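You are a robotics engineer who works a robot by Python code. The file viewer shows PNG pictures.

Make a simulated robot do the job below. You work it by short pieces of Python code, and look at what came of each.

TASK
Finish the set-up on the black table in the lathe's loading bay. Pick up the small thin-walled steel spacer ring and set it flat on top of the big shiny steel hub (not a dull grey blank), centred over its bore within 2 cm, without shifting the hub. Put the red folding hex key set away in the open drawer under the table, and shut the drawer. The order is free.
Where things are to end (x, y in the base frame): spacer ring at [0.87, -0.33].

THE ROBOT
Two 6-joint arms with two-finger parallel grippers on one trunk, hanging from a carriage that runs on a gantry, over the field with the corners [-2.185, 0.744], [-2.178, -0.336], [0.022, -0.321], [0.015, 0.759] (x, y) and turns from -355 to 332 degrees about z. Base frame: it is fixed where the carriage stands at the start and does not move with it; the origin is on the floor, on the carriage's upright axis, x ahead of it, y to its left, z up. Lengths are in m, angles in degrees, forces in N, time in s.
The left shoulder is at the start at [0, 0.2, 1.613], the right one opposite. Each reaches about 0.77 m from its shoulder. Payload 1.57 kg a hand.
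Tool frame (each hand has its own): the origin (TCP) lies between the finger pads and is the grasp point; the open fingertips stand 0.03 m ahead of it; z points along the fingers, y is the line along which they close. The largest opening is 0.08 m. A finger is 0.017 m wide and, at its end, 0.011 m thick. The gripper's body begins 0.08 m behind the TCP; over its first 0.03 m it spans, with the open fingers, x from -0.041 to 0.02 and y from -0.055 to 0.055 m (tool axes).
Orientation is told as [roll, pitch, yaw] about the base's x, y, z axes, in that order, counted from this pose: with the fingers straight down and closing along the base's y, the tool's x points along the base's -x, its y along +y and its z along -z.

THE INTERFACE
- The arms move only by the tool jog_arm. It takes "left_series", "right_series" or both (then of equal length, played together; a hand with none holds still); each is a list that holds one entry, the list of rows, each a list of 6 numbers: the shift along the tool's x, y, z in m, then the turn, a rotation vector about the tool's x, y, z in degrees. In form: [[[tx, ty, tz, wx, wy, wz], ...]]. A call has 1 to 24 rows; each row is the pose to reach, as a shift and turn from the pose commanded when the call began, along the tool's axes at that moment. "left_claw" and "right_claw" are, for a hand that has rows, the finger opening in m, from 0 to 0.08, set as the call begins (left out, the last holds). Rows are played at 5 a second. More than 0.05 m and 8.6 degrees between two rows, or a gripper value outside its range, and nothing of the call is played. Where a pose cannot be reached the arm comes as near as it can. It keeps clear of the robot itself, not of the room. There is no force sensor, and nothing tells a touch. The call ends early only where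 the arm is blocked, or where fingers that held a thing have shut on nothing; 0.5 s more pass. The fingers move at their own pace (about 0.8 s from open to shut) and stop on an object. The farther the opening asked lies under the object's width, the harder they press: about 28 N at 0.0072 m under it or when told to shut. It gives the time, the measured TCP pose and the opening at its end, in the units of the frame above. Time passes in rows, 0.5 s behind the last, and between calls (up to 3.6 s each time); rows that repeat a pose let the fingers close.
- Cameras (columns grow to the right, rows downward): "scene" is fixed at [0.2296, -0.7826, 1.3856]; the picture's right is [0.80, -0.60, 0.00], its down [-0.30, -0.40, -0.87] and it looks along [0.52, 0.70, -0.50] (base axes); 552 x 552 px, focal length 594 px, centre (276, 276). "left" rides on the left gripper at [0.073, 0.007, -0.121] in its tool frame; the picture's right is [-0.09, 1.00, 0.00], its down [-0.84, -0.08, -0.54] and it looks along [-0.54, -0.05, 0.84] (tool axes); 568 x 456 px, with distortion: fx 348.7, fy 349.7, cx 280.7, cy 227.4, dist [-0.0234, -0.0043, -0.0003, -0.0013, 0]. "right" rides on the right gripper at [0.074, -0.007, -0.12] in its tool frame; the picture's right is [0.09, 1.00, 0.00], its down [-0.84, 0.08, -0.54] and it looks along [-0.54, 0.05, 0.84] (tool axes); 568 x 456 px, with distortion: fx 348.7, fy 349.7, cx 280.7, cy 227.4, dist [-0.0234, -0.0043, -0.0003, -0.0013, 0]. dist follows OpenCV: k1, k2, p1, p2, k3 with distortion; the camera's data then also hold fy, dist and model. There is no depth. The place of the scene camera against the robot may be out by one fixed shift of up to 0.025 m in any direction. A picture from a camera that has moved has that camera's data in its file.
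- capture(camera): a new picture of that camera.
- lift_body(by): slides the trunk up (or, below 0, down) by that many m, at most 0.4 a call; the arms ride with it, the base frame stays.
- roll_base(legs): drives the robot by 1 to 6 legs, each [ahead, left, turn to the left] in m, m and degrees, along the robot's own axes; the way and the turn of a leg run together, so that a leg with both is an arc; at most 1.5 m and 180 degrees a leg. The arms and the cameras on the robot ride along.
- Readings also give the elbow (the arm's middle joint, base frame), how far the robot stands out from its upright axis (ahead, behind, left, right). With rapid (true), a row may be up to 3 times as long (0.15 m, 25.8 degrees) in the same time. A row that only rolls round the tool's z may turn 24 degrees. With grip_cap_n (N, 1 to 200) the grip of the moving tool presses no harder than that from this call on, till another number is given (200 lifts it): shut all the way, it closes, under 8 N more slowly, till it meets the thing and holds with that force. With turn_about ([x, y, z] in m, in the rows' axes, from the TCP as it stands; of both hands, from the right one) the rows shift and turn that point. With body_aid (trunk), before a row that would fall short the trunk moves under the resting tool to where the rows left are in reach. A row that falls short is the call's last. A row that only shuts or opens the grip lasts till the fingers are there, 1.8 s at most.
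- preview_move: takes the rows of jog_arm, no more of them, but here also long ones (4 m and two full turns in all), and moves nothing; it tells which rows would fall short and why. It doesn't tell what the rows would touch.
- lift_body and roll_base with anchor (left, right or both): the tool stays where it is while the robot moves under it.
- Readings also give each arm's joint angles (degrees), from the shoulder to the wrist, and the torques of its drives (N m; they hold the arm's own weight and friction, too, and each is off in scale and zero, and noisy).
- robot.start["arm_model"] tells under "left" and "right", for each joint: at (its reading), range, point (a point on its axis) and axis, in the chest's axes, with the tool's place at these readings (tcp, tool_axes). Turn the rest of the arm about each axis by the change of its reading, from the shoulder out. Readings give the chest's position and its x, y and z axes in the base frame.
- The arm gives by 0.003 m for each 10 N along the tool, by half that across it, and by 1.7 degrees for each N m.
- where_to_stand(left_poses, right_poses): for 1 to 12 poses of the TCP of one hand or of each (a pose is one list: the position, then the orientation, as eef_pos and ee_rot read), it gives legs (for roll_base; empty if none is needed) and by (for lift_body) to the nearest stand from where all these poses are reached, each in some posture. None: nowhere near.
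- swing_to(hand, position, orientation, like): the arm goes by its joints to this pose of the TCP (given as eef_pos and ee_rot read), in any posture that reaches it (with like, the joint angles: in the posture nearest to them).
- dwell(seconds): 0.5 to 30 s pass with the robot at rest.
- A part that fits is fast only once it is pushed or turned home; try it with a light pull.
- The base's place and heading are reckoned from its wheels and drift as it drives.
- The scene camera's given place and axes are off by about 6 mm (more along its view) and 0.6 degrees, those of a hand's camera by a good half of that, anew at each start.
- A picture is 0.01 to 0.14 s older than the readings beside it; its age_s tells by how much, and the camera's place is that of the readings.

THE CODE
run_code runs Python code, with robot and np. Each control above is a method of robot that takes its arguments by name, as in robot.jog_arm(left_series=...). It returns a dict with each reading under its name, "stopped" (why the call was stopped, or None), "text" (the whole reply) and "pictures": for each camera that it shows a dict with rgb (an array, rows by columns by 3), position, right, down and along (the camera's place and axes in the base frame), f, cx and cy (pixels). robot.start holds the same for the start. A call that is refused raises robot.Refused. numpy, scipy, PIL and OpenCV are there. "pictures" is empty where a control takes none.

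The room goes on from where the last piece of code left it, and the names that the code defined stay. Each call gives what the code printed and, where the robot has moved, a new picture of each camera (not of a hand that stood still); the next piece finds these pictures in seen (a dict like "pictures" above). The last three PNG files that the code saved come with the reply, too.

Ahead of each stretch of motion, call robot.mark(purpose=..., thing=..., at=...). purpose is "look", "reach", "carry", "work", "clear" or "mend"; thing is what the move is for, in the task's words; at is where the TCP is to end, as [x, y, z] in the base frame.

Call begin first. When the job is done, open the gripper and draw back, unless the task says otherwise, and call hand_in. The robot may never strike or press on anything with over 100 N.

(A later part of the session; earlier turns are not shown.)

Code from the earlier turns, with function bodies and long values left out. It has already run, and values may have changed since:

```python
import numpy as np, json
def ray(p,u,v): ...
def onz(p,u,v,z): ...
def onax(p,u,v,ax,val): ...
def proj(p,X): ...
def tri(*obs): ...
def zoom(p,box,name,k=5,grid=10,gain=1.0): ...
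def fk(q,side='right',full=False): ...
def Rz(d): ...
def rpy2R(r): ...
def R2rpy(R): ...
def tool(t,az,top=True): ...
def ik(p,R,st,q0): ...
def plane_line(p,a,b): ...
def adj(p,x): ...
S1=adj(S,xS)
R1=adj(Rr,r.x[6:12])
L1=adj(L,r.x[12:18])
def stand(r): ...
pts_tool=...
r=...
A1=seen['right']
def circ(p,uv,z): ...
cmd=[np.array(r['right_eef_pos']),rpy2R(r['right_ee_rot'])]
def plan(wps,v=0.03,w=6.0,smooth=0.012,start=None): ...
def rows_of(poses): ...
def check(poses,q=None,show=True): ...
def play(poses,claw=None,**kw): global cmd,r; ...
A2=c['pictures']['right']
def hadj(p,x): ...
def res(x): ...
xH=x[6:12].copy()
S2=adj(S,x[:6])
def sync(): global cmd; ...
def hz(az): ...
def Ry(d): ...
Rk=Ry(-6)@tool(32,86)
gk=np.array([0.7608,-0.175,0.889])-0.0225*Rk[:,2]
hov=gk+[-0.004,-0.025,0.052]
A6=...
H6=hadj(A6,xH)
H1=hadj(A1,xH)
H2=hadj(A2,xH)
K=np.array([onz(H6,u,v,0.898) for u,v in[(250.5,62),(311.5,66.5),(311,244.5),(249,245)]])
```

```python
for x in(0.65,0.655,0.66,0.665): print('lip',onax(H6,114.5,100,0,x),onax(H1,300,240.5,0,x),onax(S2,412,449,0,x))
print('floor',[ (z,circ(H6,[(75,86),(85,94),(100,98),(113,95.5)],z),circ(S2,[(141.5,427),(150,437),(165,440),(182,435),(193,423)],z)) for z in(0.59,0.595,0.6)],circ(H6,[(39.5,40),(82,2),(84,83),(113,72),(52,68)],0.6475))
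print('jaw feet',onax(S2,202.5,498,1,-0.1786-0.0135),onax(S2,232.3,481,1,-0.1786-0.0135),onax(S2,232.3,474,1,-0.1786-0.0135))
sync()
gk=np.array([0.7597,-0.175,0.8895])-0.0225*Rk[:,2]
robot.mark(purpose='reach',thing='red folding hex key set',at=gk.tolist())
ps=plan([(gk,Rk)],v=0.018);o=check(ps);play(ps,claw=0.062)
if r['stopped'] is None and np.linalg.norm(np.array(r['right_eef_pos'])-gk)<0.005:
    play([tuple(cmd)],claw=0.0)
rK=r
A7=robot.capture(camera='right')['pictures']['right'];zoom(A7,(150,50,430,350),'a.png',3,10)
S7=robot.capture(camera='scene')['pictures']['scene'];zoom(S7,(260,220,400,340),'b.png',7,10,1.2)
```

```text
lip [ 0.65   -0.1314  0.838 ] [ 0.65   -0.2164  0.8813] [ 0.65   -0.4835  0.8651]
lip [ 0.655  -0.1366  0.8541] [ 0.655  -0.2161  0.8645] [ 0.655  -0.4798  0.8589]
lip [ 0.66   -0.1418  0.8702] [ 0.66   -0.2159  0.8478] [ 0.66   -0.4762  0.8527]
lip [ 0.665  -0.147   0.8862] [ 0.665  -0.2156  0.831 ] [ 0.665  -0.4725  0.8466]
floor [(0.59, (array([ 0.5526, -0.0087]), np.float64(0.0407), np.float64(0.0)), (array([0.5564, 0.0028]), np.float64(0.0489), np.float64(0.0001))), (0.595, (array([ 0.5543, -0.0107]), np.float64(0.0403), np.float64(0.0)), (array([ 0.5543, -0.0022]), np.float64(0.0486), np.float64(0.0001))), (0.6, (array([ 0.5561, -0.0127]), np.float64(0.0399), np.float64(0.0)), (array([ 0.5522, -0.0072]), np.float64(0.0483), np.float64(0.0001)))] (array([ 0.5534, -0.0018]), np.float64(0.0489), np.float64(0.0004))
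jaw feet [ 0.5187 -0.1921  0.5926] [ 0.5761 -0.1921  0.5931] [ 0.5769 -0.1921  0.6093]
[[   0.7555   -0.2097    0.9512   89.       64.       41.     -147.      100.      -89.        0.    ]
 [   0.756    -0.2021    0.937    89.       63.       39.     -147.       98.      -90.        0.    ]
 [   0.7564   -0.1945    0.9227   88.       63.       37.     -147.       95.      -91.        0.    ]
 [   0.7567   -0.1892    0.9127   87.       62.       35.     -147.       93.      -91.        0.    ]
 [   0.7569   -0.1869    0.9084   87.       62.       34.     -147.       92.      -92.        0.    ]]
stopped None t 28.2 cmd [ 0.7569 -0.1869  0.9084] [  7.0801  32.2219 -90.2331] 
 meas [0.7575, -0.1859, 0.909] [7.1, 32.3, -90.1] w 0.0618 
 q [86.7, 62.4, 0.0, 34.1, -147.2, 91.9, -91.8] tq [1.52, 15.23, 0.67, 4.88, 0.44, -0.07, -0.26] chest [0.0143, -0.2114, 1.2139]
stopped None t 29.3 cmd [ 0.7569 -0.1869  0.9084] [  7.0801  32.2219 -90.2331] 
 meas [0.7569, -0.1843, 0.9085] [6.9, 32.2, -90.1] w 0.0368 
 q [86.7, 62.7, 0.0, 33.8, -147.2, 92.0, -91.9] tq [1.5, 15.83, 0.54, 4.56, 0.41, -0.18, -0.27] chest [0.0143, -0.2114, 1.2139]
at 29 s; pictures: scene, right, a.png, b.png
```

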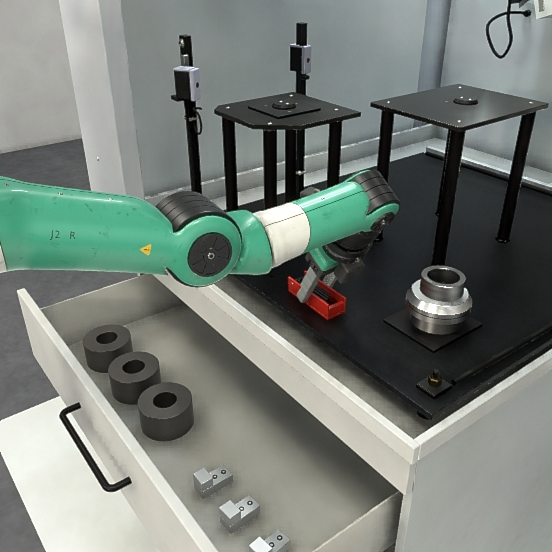

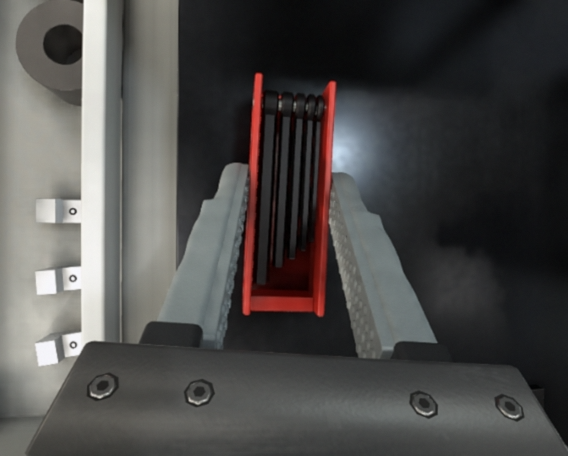

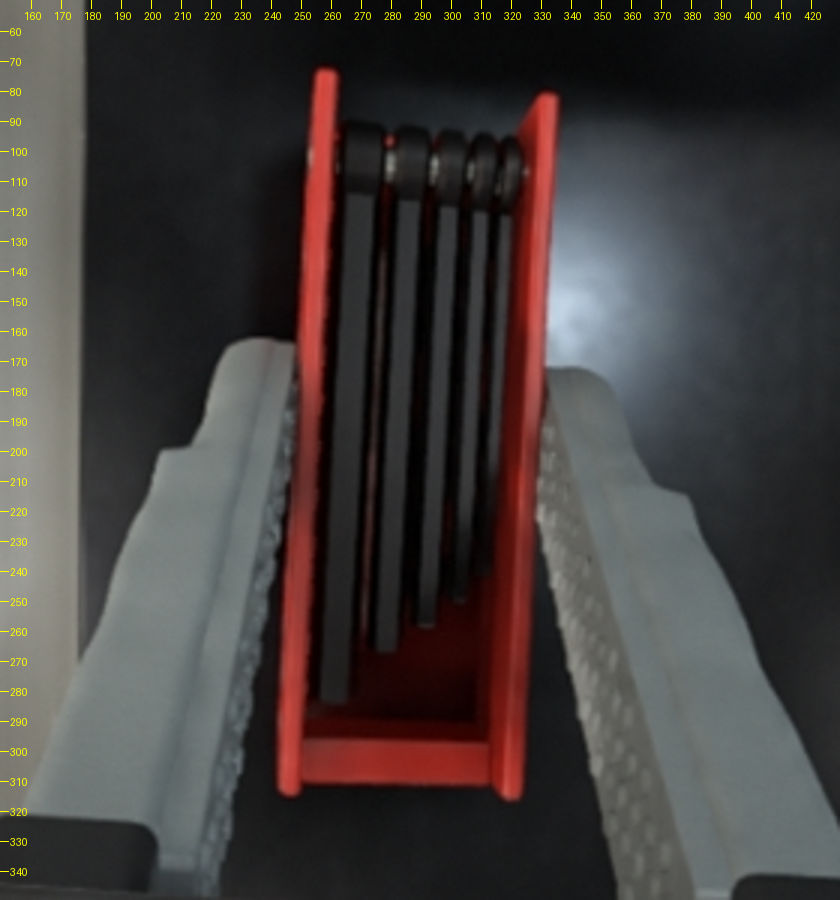

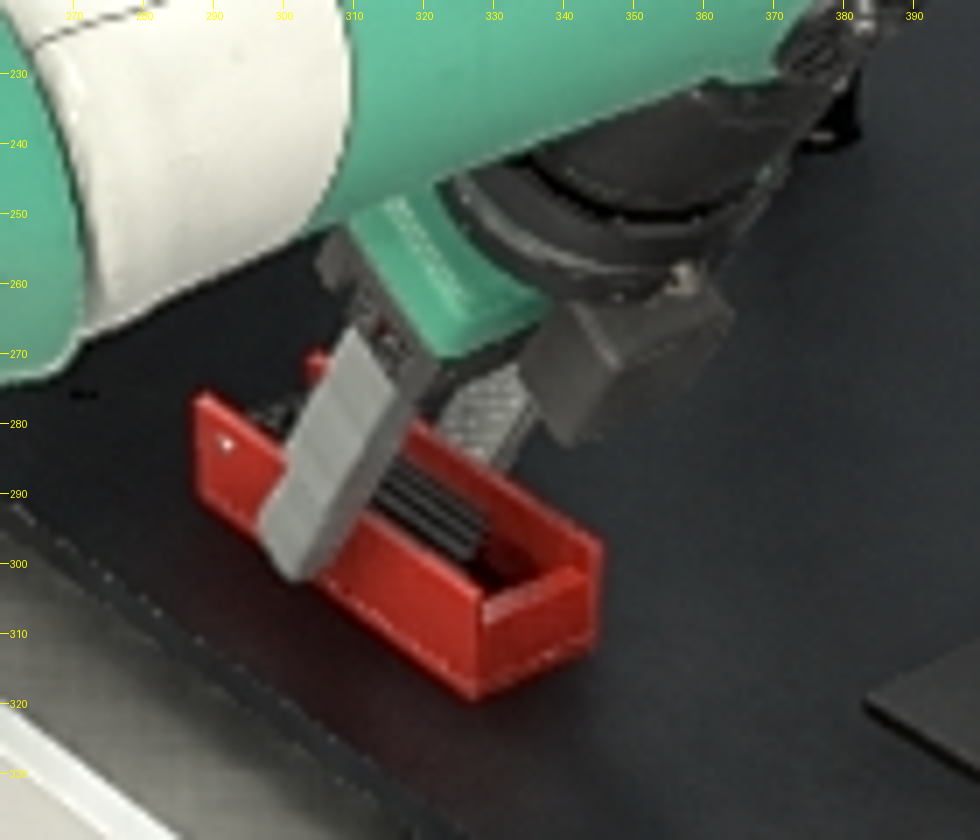

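```python
azp=40
pc=np.array([0.595,-0.101,0.63]);pp=pc-0.009*hz(azp)
wps=[(cmd[0]+[-0.008,0,0.032],Rk),([0.67,-0.15,0.935],Ry(-6)@tool(36,62)),([0.575,-0.12,0.92],Ry(-4)@tool(38,45)),([0.55,-0.115,0.86],tool(36,42)),([0.555,-0.113,0.75],tool(32,azp)),(pp+[-0.006,0,0.045],tool(32,azp))]
ps=plan(wps,v=0.027,w=6.5,smooth=0.012);o=check(ps);print(len(ps));check([(pp,tool(32,azp))],q=np.insert(o[-1,3:9],2,0))
Rb=tool(32,0)
box=np.array([Rb.T@np.array([0.009+a*0.052,b*0.018,-0.0357+c*0.027]) for a in(-1,1) for b in(-1,1) for c in(0,1)])
allp=np.r_[box,pts_tool[2:],[[0,.03,.03],[0,-.03,.03]]]
def dbox(W,lo_,hi_): return np.linalg.norm(np.maximum(0,np.maximum(lo_-W,W-hi_)),axis=1).min()
for p,R in ps:
    W=p+allp@R.T
    print(round(dbox(W,np.array([.655,-1,.75]),np.array([1,1,.86])),3),round(dbox(W,np.array([.685,-1,.75]),np.array([1,1,.872])),3),round(dbox(W,np.array([.76,-.045,.87]),np.array([.79,0,1.13])),3),end=' | ')
print(robot.preview_move(right_series=[rows_of(ps)])['text'])
```

```text
[[   0.7532   -0.1868    0.9222   87.       61.       41.     -147.       96.      -89.        0.    ]
 [   0.7417   -0.1833    0.9381   87.       56.       55.     -146.      103.      -82.        0.    ]
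 [   0.722    -0.1743    0.9385   86.       48.       72.     -145.      106.      -72.        0.    ]
 [   0.7014   -0.1647    0.9371   85.       41.       85.     -144.      107.      -62.        0.    ]
 [   0.6807   -0.1551    0.9357   84.       34.       97.     -145.      107.      -53.        0.    ]
 [   0.658    -0.1463    0.933    83.       28.      107.     -146.      107.      -46.        0.    ]
 [   0.6332   -0.1384    0.9292   81.       23.      116.     -149.      108.      -39.        0.    ]
 [   0.6083   -0.1305    0.9253   78.       18.      123.     -152.      108.      -33.        0.    ]
 [   0.5843   -0.123     0.9201   75.       12.      130.     -155.      107.      -28.        0.    ]
 [   0.5685   -0.1187    0.9036   73.        8.      132.     -158.      105.      -25.        0.    ]
 [   0.5582   -0.1166    0.8795   72.        5.      130.     -160.      102.      -25.        0.    ]
 [   0.5514   -0.1151    0.8546   70.        2.      128.     -162.       98.      -24.        0.    ]
 [   0.5514   -0.1144    0.8284   70.        0.      123.     -163.       93.      -25.        0.    ]
 [   0.5526   -0.1139    0.802    69.       -1.      118.     -164.       87.      -26.        0.    ]
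 [   0.5539   -0.1135    0.7757   69.       -2.      113.     -164.       82.      -27.        1.5   ]
 [   0.5566   -0.1127    0.7496   69.       -2.      107.     -164.       77.      -28.        2.9   ]
 [   0.5642   -0.1109    0.7245   68.       -0.       99.     -164.       71.      -30.        1.9   ]
 [   0.5732   -0.1088    0.6998   68.        1.       91.     -164.       65.      -31.        0.6   ]
 [   0.5794   -0.1074    0.6824   68.        3.       85.     -164.       60.      -32.        0.    ]
 [   0.5821   -0.1068    0.675    68.        4.       82.     -163.       58.      -33.        0.    ]]
20
[[   0.5881   -0.1068    0.63     68.        8.       66.     -160.       47.      -38.        0.    ]]
0.024 0.012 0.081 | 0.04 0.028 0.079 | 0.039 0.027 0.073 | 0.037 0.026 0.069 | 0.034 0.026 0.069 | 0.034 0.033 0.076 | 0.039 0.031 0.089 | 0.04 0.034 0.106 | 0.037 0.047 0.124 | 0.031 0.057 0.138 | 0.037 0.067 0.149 | 0.045 0.075 0.158 | 0.045 0.075 0.163 | 0.044 0.074 0.172 | 0.043 0.073 0.185 | 0.041 0.071 0.188 | 0.047 0.071 0.18 | 0.053 0.08 0.172 | 0.046 0.076 0.168 | 0.044 0.074 0.167 | every row is in reach
at 29 s; pictures: scene
```

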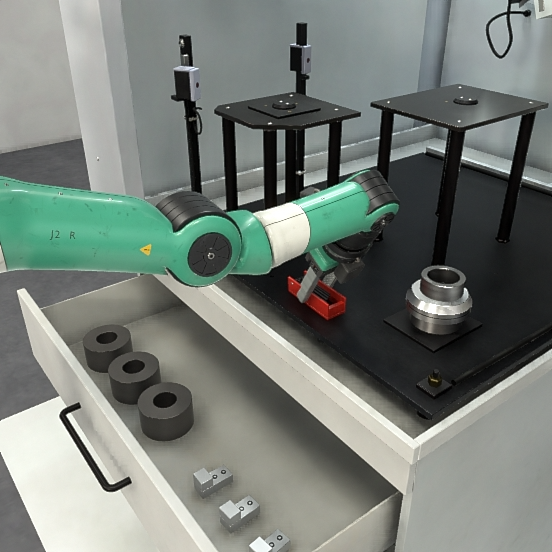

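```python
azp=43
pc=np.array([0.6,-0.101,0.63]);pp=pc-0.009*hz(azp)
wps=[(cmd[0]+[-0.008,0,0.032],Rk),([0.67,-0.15,0.935],Ry(-6)@tool(36,64)),([0.575,-0.125,0.92],Ry(-4)@tool(38,50)),([0.555,-0.122,0.86],tool(36,48)),([0.56,-0.118,0.75],tool(32,47)),(pp+[-0.003,-0.001,0.04],tool(32,azp))]
ps=plan(wps,v=0.027,w=6.5,smooth=0.012);o=check(ps,show=False);print(o[:,-1].max(),o[:,6].min(),o[:,7].max())
robot.mark(purpose='carry',thing='red folding hex key set',at=pp.tolist())
if o[:,-1].max()<1: play(ps)
A8=robot.capture(camera='right')['pictures']['right'];zoom(A8,(50,50,430,350),'a.png',3,10)
S8=robot.capture(camera='scene')['pictures']['scene'];zoom(S8,(130,340,330,520),'b.png',5,10,1.2)
```

```text
0.0 -161.0 109.0
stopped None t 33.8 cmd [ 0.5904 -0.1081  0.67  ] [   0.   32. -137.] 
 meas [0.5881, -0.1074, 0.6698] [-0.2, 31.6, -136.7] w 0.036 
 q [69.2, 6.3, 0.0, 78.3, -160.8, 58.7, -38.5] tq [1.19, 8.24, 0.54, 5.88, 0.19, -0.69, -0.26] chest [0.0142, -0.2114, 1.2139]
at 34 s; pictures: scene, right, a.png, b.png
```

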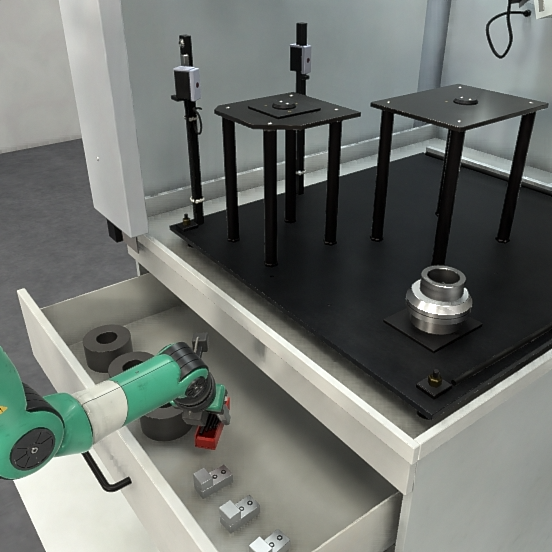

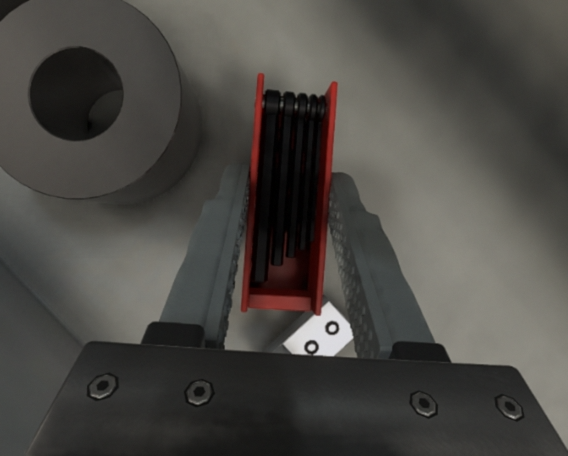

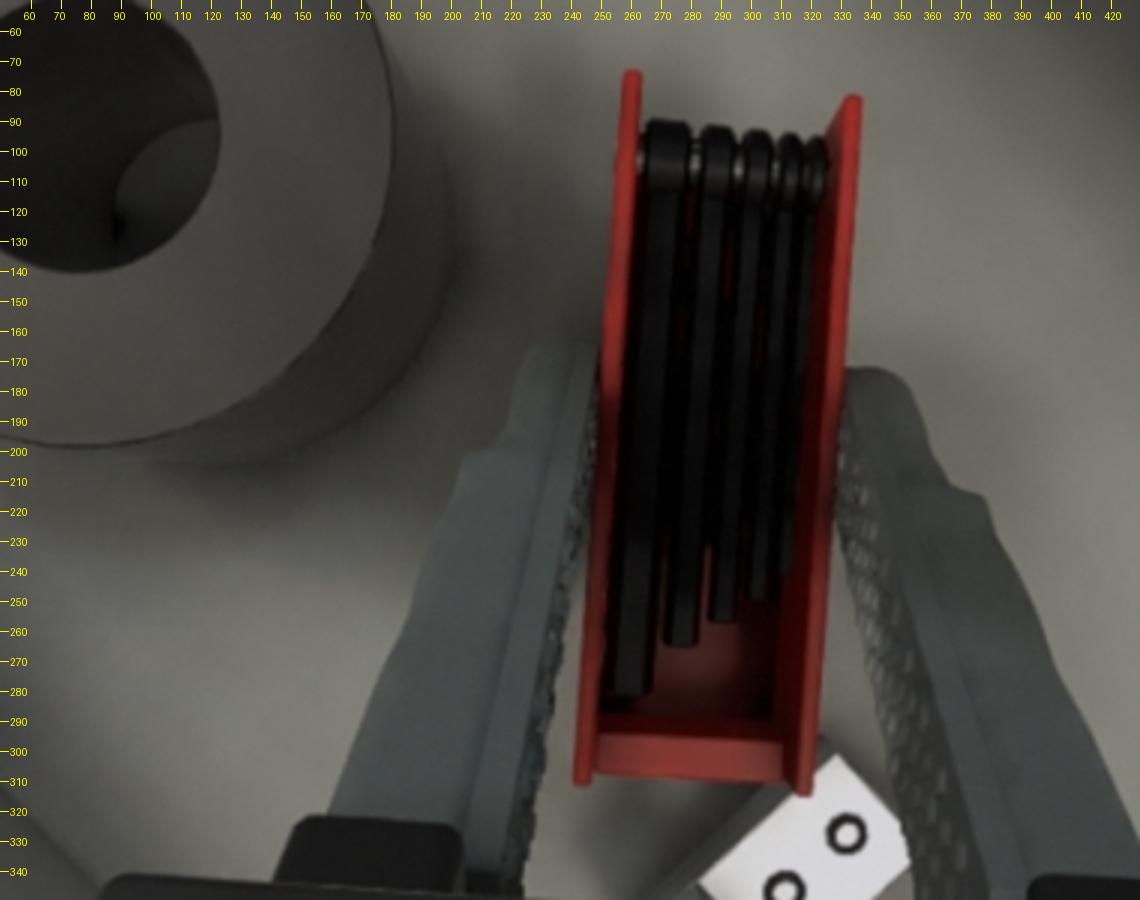

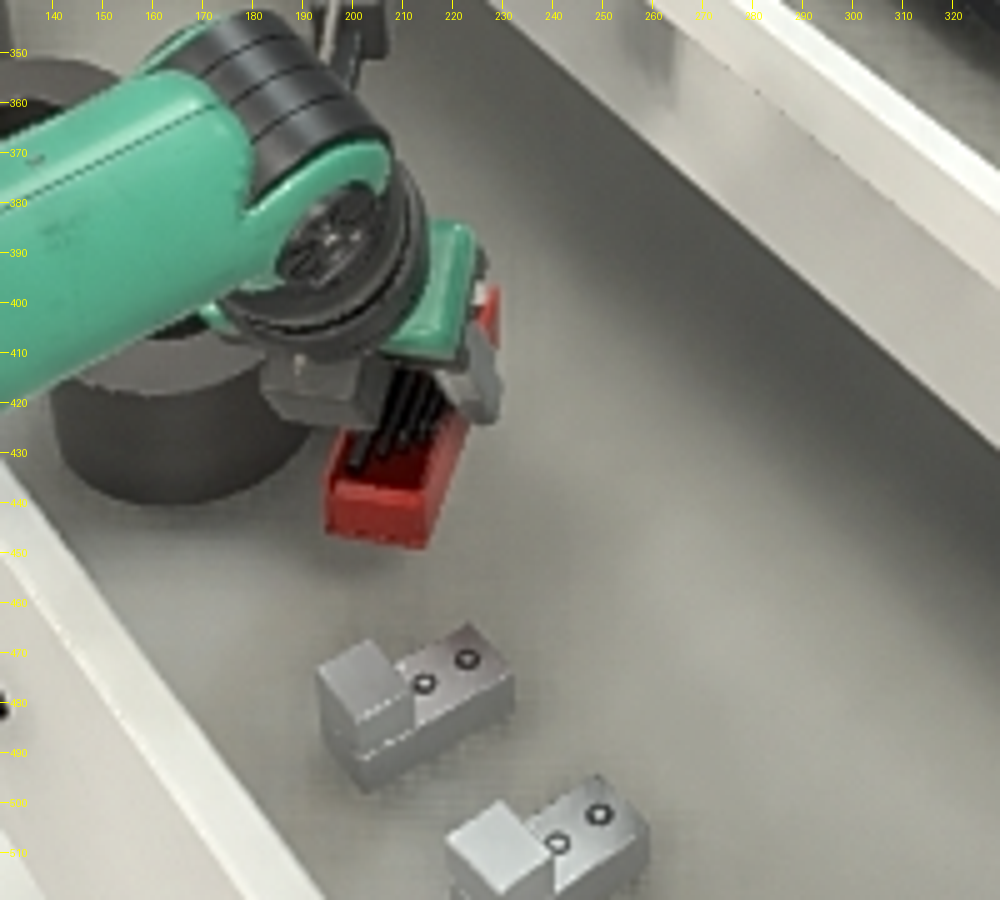

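```python
H8=hadj(A8,xH)
print('jaw',tri((H8,331.5,327.5),(H6,103.5,192),(S2,222.8,471.3)),onz(H8,328,301,0.61))
print('blank',circ(H8,[(181,97),(77,199),(150,167),(165,40)],0.6475),[ (z,circ(H8,[(200,130),(125,204),(175,178),(193,92),(150,197)],z)) for z in(0.59,0.595)])
print('key',[onz(H8,u,v,0.661) for u,v in[(257,72.5),(337,81.5),(320,315),(240.5,311)]])
sync()
pp=np.array([0.597,-0.104,0.6293])
robot.mark(purpose='carry',thing='red folding hex key set',at=pp.tolist())
play(plan([(pp,tool(32,azp))],v=0.011))
A9=robot.capture(camera='right')['pictures']['right'];zoom(A9,(50,50,430,350),'a.png',3,10,1.3)
S9=robot.capture(camera='scene')['pictures']['scene'];zoom(S9,(130,340,330,520),'b.png',5,10,1.2)
```

```text
jaw (array([ 0.5668, -0.1772,  0.6079]), [0.0016, 0.0018, 0.0009]) [ 0.5757 -0.1617  0.61  ]
blank (array([ 0.5542, -0.0011]), np.float64(0.0481), np.float64(0.0002)) [(0.59, (array([0.5521, 0.0052]), np.float64(0.0514), np.float64(0.0006))), (0.595, (array([0.5528, 0.0028]), np.float64(0.0503), np.float64(0.0005)))]
key [array([ 0.6195, -0.0535,  0.661 ]), array([ 0.6429, -0.0787,  0.661 ]), array([ 0.5705, -0.1486,  0.661 ]), array([ 0.5463, -0.1241,  0.661 ])]
stopped None t 35.4 cmd [ 0.597  -0.104   0.6293] [   0.   32. -137.] 
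 meas [0.5981, -0.1038, 0.6316] [-0.3, 31.9, -137.3] w 0.036 
 q [68.8, 11.2, 0.0, 61.6, -157.6, 47.2, -43.0] tq [1.21, 8.3, 0.54, 5.22, 0.21, -0.73, -0.26] chest [0.0142, -0.2114, 1.2139]
at 35 s; pictures: scene, right, a.png, b.png
```

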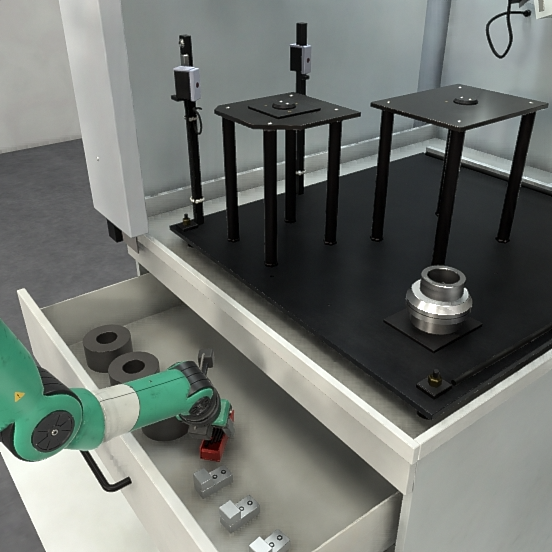

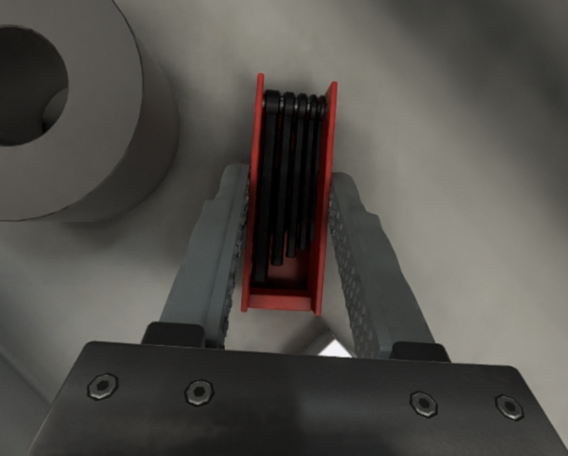

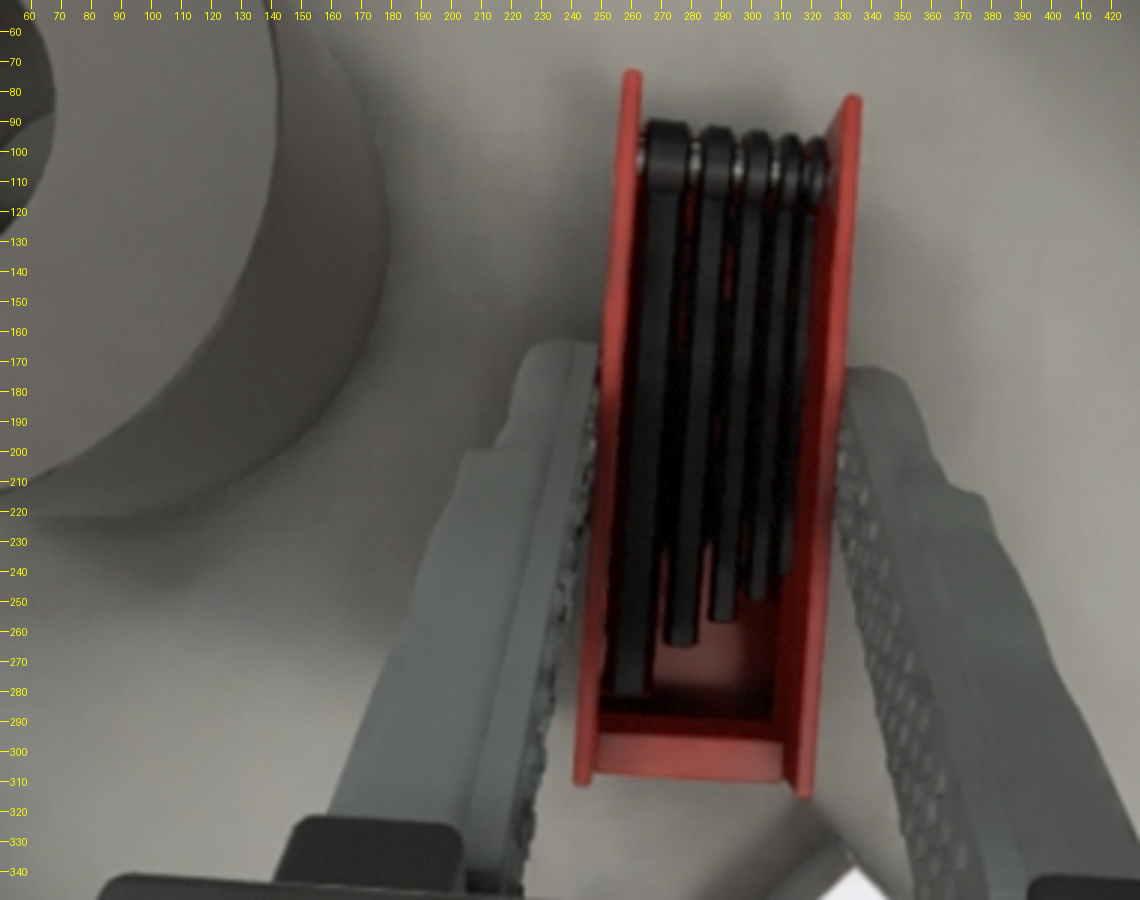

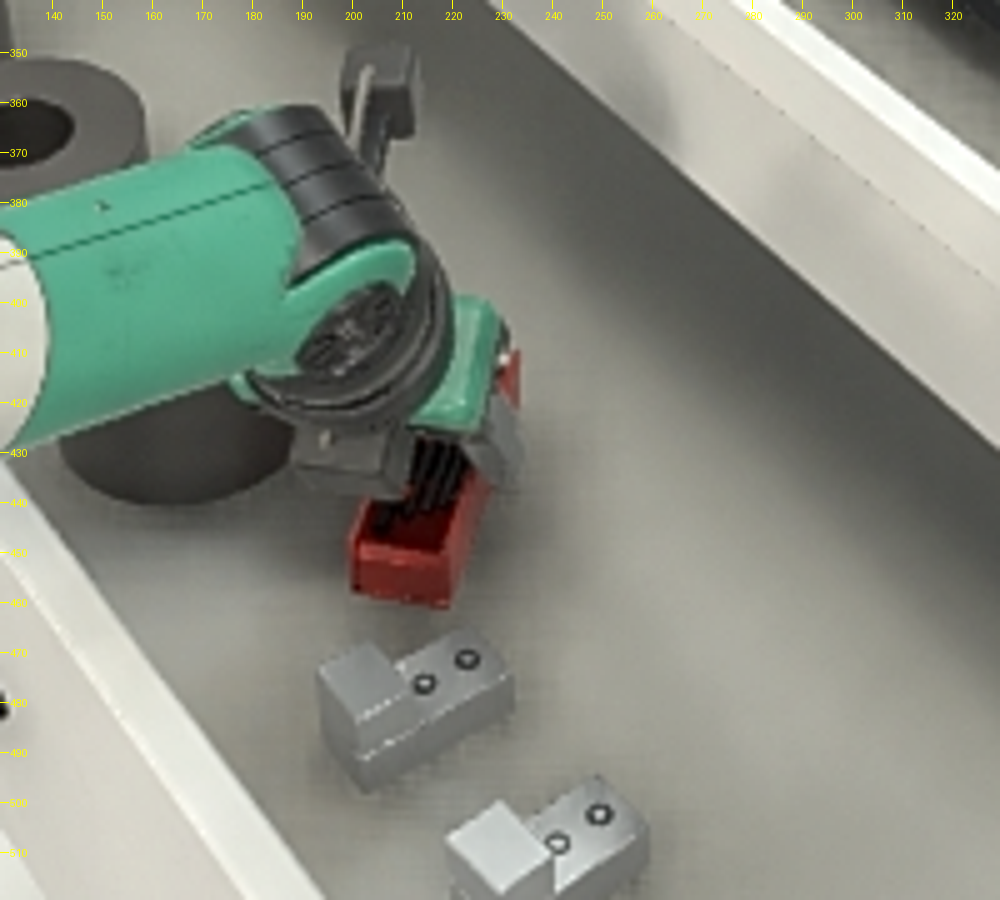

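```python
pp=cmd[0]+[0,0,-0.005]
robot.mark(purpose='carry',thing='red folding hex key set',at=pp.tolist())
play([(cmd[0]+[0,0,-0.003],cmd[1]),(pp,cmd[1])])
A9=robot.capture(camera='right')['pictures']['right'];zoom(A9,(50,50,430,350),'a.png',3,10,1.3)
S9=robot.capture(camera='scene')['pictures']['scene'];zoom(S9,(130,340,330,520),'b.png',5,10,1.2)
```

```text
stopped None t 36.2 cmd [ 0.597  -0.104   0.6243] [   0.   32. -137.] 
 meas [0.5983, -0.1037, 0.6263] [-0.3, 31.9, -137.3] w 0.0359 
 q [68.9, 11.8, 0.0, 59.3, -156.8, 45.6, -44.2] tq [1.71, 8.26, 0.54, 4.65, 0.12, -0.63, -0.31] chest [0.0142, -0.2114, 1.2139]
at 36 s; pictures: scene, right, a.png, b.png
```

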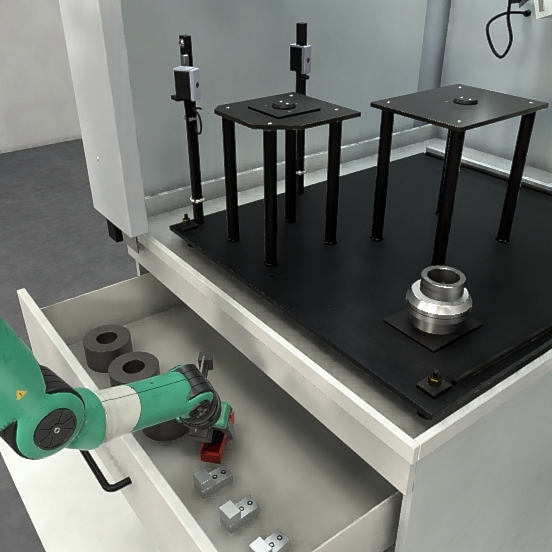

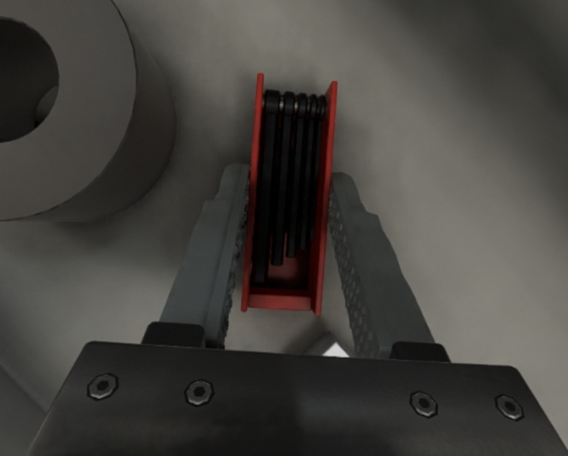

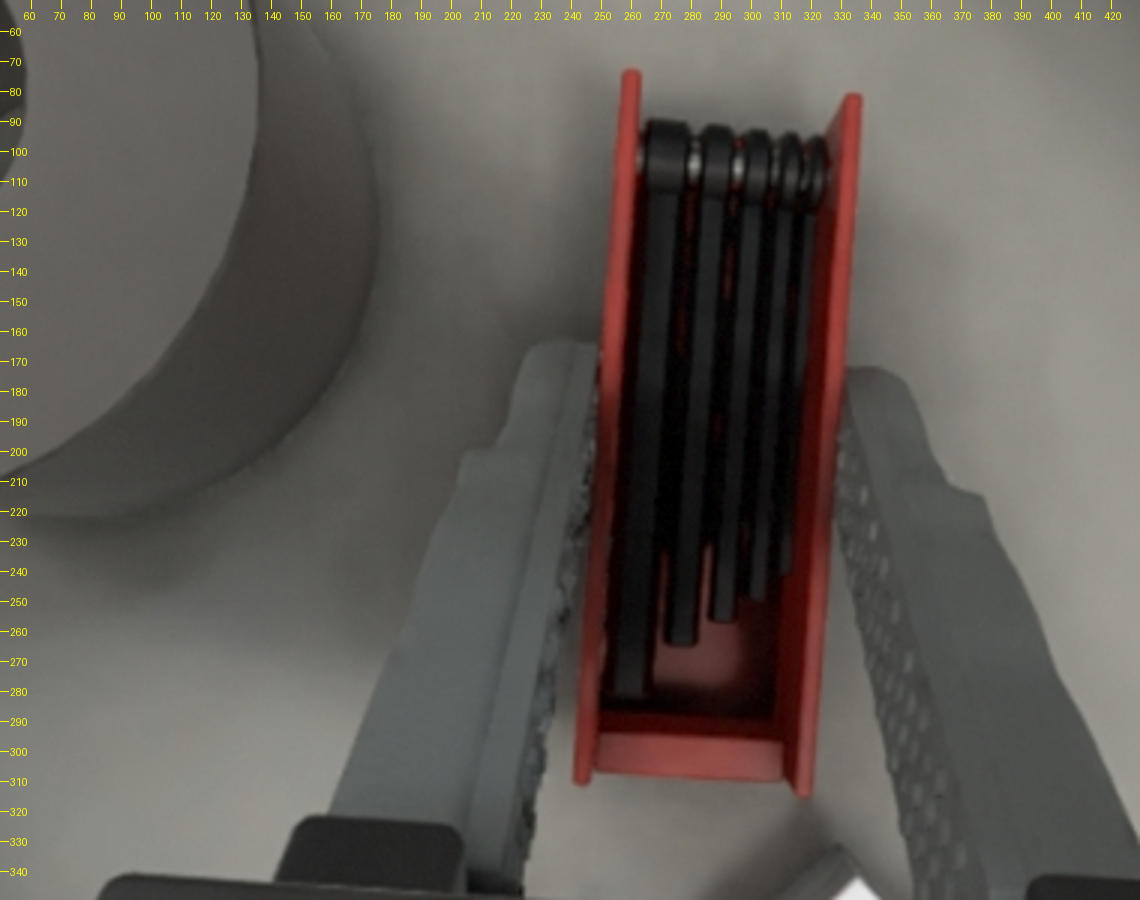

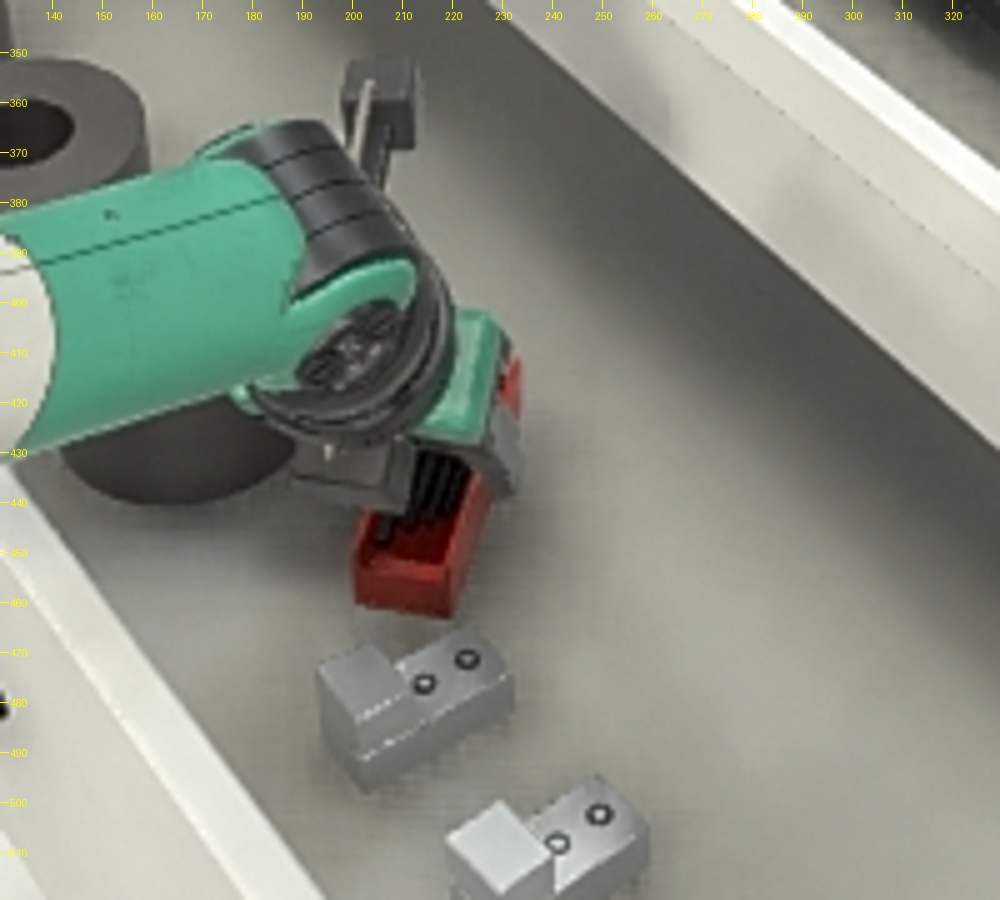

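```python
print('bar ends',tri((S1,107.5,489),(R1,386,95.5),(L1,24,82)),tri((S1,62,414),(R1,534,110),(L1,173,64)))
Rp=Ry(-18)@tool(35,90);print(Rp[:,2],R2rpy(Rp))
pre=np.array([0.335,-0.112,0.68])
wps=[(cmd[0]+[-0.012,-0.01,0.06],tool(32,45)),([0.53,-0.12,0.785],Ry(-4)@tool(33,58)),([0.42,-0.118,0.805],Ry(-13)@tool(34,80)),([0.35,-0.114,0.77],Rp),(pre,Rp)]
ps=plan(wps,v=0.027,w=6.5,smooth=0.012);o=check(ps);print(len(ps))
push=plan([([0.61,-0.112,0.68],Rp)],v=0.04,start=(pre,Rp));check(push,q=np.insert(o[-1,3:9],2,0))
gp=np.array([[x,y,z] for x in(-.0085,.0085) for y in(-.04,0,.04) for z in(.03,0,-.04,-.08)]+[[x,y,z] for x in(-.041,.02) for y in(-.055,0,.055) for z in(-.08,-.12)]+[[-.065,y,z] for y in(-.02,.02) for z in(-.085,-.14)]+[[.1,.02,-.12],[.1,-.03,-.12]])
for p,R in ps: print(round(dbox(p+gp@R.T,np.array([.415,-1,.57]),np.array([.44,1,.746])),3),end=' ')
print();print(dbox(push[-1][0]+gp[24:]@Rp.T,np.array([.655,-1,.5]),np.array([1,1,.86])))
print(robot.preview_move(right_series=[rows_of(ps+[push[-1]])])['text'])
```

```text
bar ends (array([ 0.3843, -0.1432,  0.6631]), [0.0007, 0.0005, 0.0006]) (array([0.3841, 0.0596, 0.6602]), [0.0006, 0.0021, 0.0018])
[ 0.2531  0.5736 -0.7791] [ 21.6359  33.0591 -77.7908]
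[[   0.5942   -0.1063    0.6382   69.       10.       66.     -158.       50.      -43.        0.    ]
 [   0.5891   -0.1105    0.6635   70.        7.       76.     -159.       57.      -42.        0.    ]
 [   0.582    -0.1139    0.6881   71.        4.       85.     -160.       64.      -41.        0.    ]
 [   0.5703   -0.1156    0.7112   72.        2.       94.     -159.       70.      -43.        0.    ]
 [   0.5578   -0.117     0.7341   73.       -1.      101.     -158.       75.      -45.        0.    ]
 [   0.5453   -0.1183    0.757    74.       -2.      108.     -156.       81.      -47.        0.    ]
 [   0.5316   -0.1195    0.7782   75.       -4.      115.     -155.       86.      -49.        0.    ]
 [   0.5099   -0.1196    0.7885   76.       -7.      120.     -153.       88.      -54.        0.    ]
 [   0.4844   -0.1192    0.7933   76.      -12.      125.     -151.       90.      -59.        0.    ]
 [   0.4587   -0.1187    0.798    77.      -16.      129.     -150.       91.      -66.        0.    ]
 [   0.433    -0.1182    0.8021   78.      -20.      133.     -148.       91.      -72.        0.    ]
 [   0.4085   -0.1173    0.7987   79.      -25.      135.     -147.       90.      -78.        0.    ]
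 [   0.3851   -0.116     0.7876   79.      -30.      135.     -146.       86.      -85.        0.    ]
 [   0.3624   -0.1147    0.7755   79.      -34.      134.     -145.       82.      -92.        0.    ]
 [   0.3485   -0.1137    0.7568   78.      -37.      130.     -145.       77.      -97.        0.    ]
 [   0.3436   -0.1131    0.7315   78.      -37.      124.     -144.       71.     -100.        0.    ]
 [   0.3393   -0.1126    0.7058   77.      -37.      118.     -142.       66.     -104.        0.    ]
 [   0.3363   -0.1122    0.6877   77.      -36.      113.     -141.       63.     -106.        0.    ]
 [   0.335    -0.112     0.68     76.      -36.      111.     -141.       61.     -107.        0.    ]]
19
[[   0.355    -0.112     0.68     77.      -32.      110.     -141.       63.     -107.        0.    ]
 [   0.3915   -0.112     0.68     78.      -26.      106.     -142.       67.     -105.        0.    ]
 [   0.4279   -0.112     0.68     79.      -19.      102.     -143.       69.     -104.        0.    ]
 [   0.4643   -0.112     0.68     79.      -13.       97.     -143.       70.     -103.        0.    ]
 [   0.5007   -0.112     0.68     79.       -6.       91.     -143.       71.     -103.        0.    ]
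 [   0.5372   -0.112     0.68     79.        1.       83.     -143.       70.     -103.        0.    ]
 [   0.5736   -0.112     0.68     79.        8.       74.     -142.       69.     -105.        0.    ]
 [   0.5991   -0.112     0.68     79.       14.       66.     -142.       67.     -106.        0.    ]
 [   0.61     -0.112     0.68     79.       16.       63.     -141.       66.     -107.        0.    ]]
0.045 0.04 0.04 0.038 0.039 0.052 0.06 0.043 0.02 0.017 0.023 0.024 0.024 0.014 0.019 0.024 0.029 0.032 0.033 
0.005675404294123609
every row is in reach
at 36 s; pictures: scene
```

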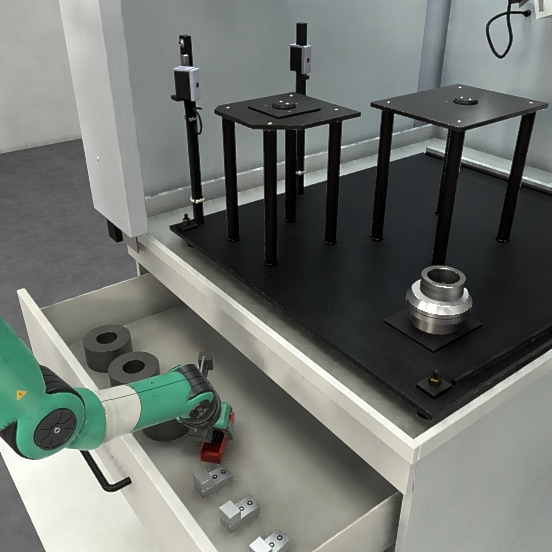

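```python
Rp=Ry(-25)@tool(35,90)
pre=np.array([0.342,-0.112,0.665])
up=(cmd[0]+[-0.014,-0.01,0.065],tool(32,45))
wps=[([0.53,-0.12,0.795],Ry(-4)@tool(33,58)),([0.42,-0.118,0.818],Ry(-14)@tool(34,80)),([0.347,-0.114,0.785],Ry(-21)@tool(35,90)),(pre,Rp)]
ps=plan(wps,v=0.027,w=6.5,smooth=0.012,start=up);o=check(ps)
for p,R in ps: print(round(dbox(p+gp@R.T,np.array([.415,-1,.57]),np.array([.44,1,.746])),3),end=' ')
pv=robot.preview_move(right_series=[rows_of([up]+ps+[(np.array([0.62,-0.112,0.665]),Rp)])])['text'];print(pv)
robot.mark(purpose='clear',thing='red folding hex key set',at=up[0].tolist())
play([tuple(cmd)],claw=0.056)
if r['right_width']>0.05: play(plan([up],v=0.027))
```

```text
[[   0.5766   -0.1147    0.7021   71.        3.       90.     -159.       67.      -41.        0.    ]
 [   0.5649   -0.116     0.7253   72.        1.       98.     -159.       73.      -43.        0.    ]
 [   0.5533   -0.1174    0.7486   73.       -1.      105.     -157.       79.      -45.        0.    ]
 [   0.5416   -0.1187    0.7718   74.       -3.      112.     -156.       84.      -47.        0.    ]
 [   0.5274   -0.1197    0.7918   75.       -4.      118.     -155.       89.      -48.        0.    ]
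 [   0.5043   -0.1195    0.8003   76.       -8.      124.     -153.       91.      -54.        0.    ]
 [   0.4789   -0.1191    0.8057   76.      -12.      128.     -151.       92.      -60.        0.    ]
 [   0.4534   -0.1186    0.811    77.      -16.      133.     -149.       93.      -66.        0.    ]
 [   0.428    -0.1181    0.8152   78.      -21.      137.     -148.       93.      -72.        0.    ]
 [   0.4037   -0.1171    0.8104   79.      -26.      138.     -147.       90.      -79.        0.    ]
 [   0.3799   -0.1158    0.7999   79.      -32.      138.     -146.       85.      -86.        0.    ]
 [   0.3574   -0.1145    0.7884   78.      -37.      137.     -145.       80.      -93.        0.    ]
 [   0.3468   -0.1138    0.7688   78.      -40.      133.     -144.       74.      -99.        0.    ]
 [   0.3453   -0.1133    0.7431   77.      -40.      127.     -143.       68.     -103.        0.    ]
 [   0.3442   -0.1129    0.717    77.      -39.      120.     -141.       62.     -107.        0.    ]
 [   0.3431   -0.1124    0.691    76.      -38.      112.     -138.       56.     -112.        0.    ]
 [   0.3423   -0.1121    0.6728   76.      -37.      107.     -136.       52.     -116.        0.    ]
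 [   0.342    -0.112     0.665    75.      -36.      105.     -135.       50.     -117.        0.    ]]
0.043 0.039 0.049 0.064 0.062 0.042 0.027 0.029 0.036 0.036 0.036 0.03 0.023 0.022 0.022 0.023 0.024 0.024 every row is in reach
stopped None t 36.7 cmd [ 0.597  -0.104   0.6243] [   0.   32. -137.] 
 meas [0.5989, -0.1044, 0.6261] [-0.2, 31.9, -137.3] w 0.0559 
 q [68.9, 11.9, 0.0, 58.9, -156.7, 45.3, -44.3] tq [1.69, 8.14, 0.61, 4.6, 0.15, -0.42, -0.29] chest [0.0143, -0.2114, 1.2139]
stopped None t 38.0 cmd [ 0.583  -0.114   0.6893] [   0.   32. -135.] 
 meas [0.5833, -0.1136, 0.6895] [-0.1, 31.9, -135.2] w 0.0559 
 q [70.7, 4.5, 0.0, 85.3, -160.1, 64.2, -39.8] tq [1.23, 7.17, 0.63, 5.1, 0.21, -0.42, -0.26] chest [0.0143, -0.2114, 1.2139]
at 38 s; pictures: scene, right
```

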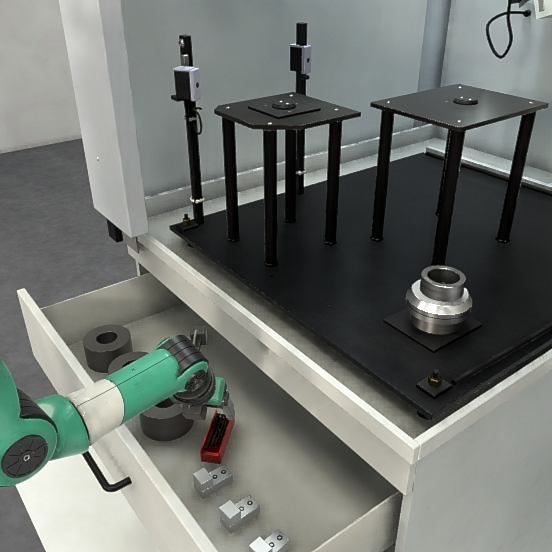

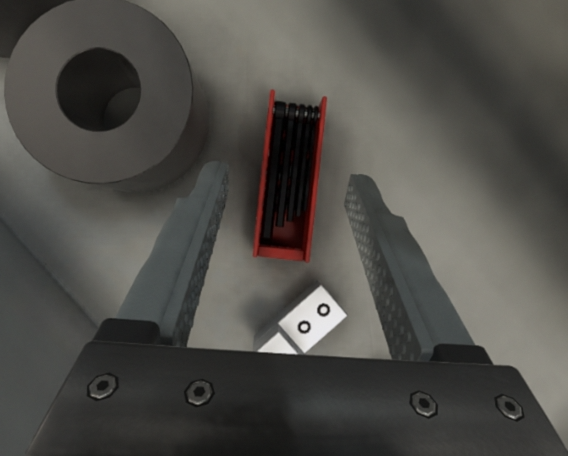

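```python
robot.mark(purpose='reach',thing='drawer',at=pre.tolist())
ps=plan(wps,v=0.027,w=6.5,smooth=0.012);play(ps,claw=0.0)
A10=robot.capture(camera='right')['pictures']['right'];zoom(A10,(150,0,568,350),'a.png',3,10,1.2)
S10=robot.capture(camera='scene')['pictures']['scene'];zoom(S10,(0,360,200,552),'b.png',5,10,1.2)
zoom(S10,(360,420,460,552),'c.png',7,10,1.0)
```

```text
stopped None t 42.2 cmd [ 0.342 -0.112  0.665] [ 29.651   31.3213 -73.5154] 
 meas [0.3434, -0.1112, 0.6672] [29.4, 31.4, -73.7] w 0.0 
 q [74.3, -36.4, 0.0, 105.2, -135.9, 49.9, -115.5] tq [1.92, -1.61, 0.59, 4.36, 0.46, -0.12, -0.31] chest [0.0143, -0.2113, 1.2139]
at 42 s; pictures: scene, right, a.png, b.png, c.png
```

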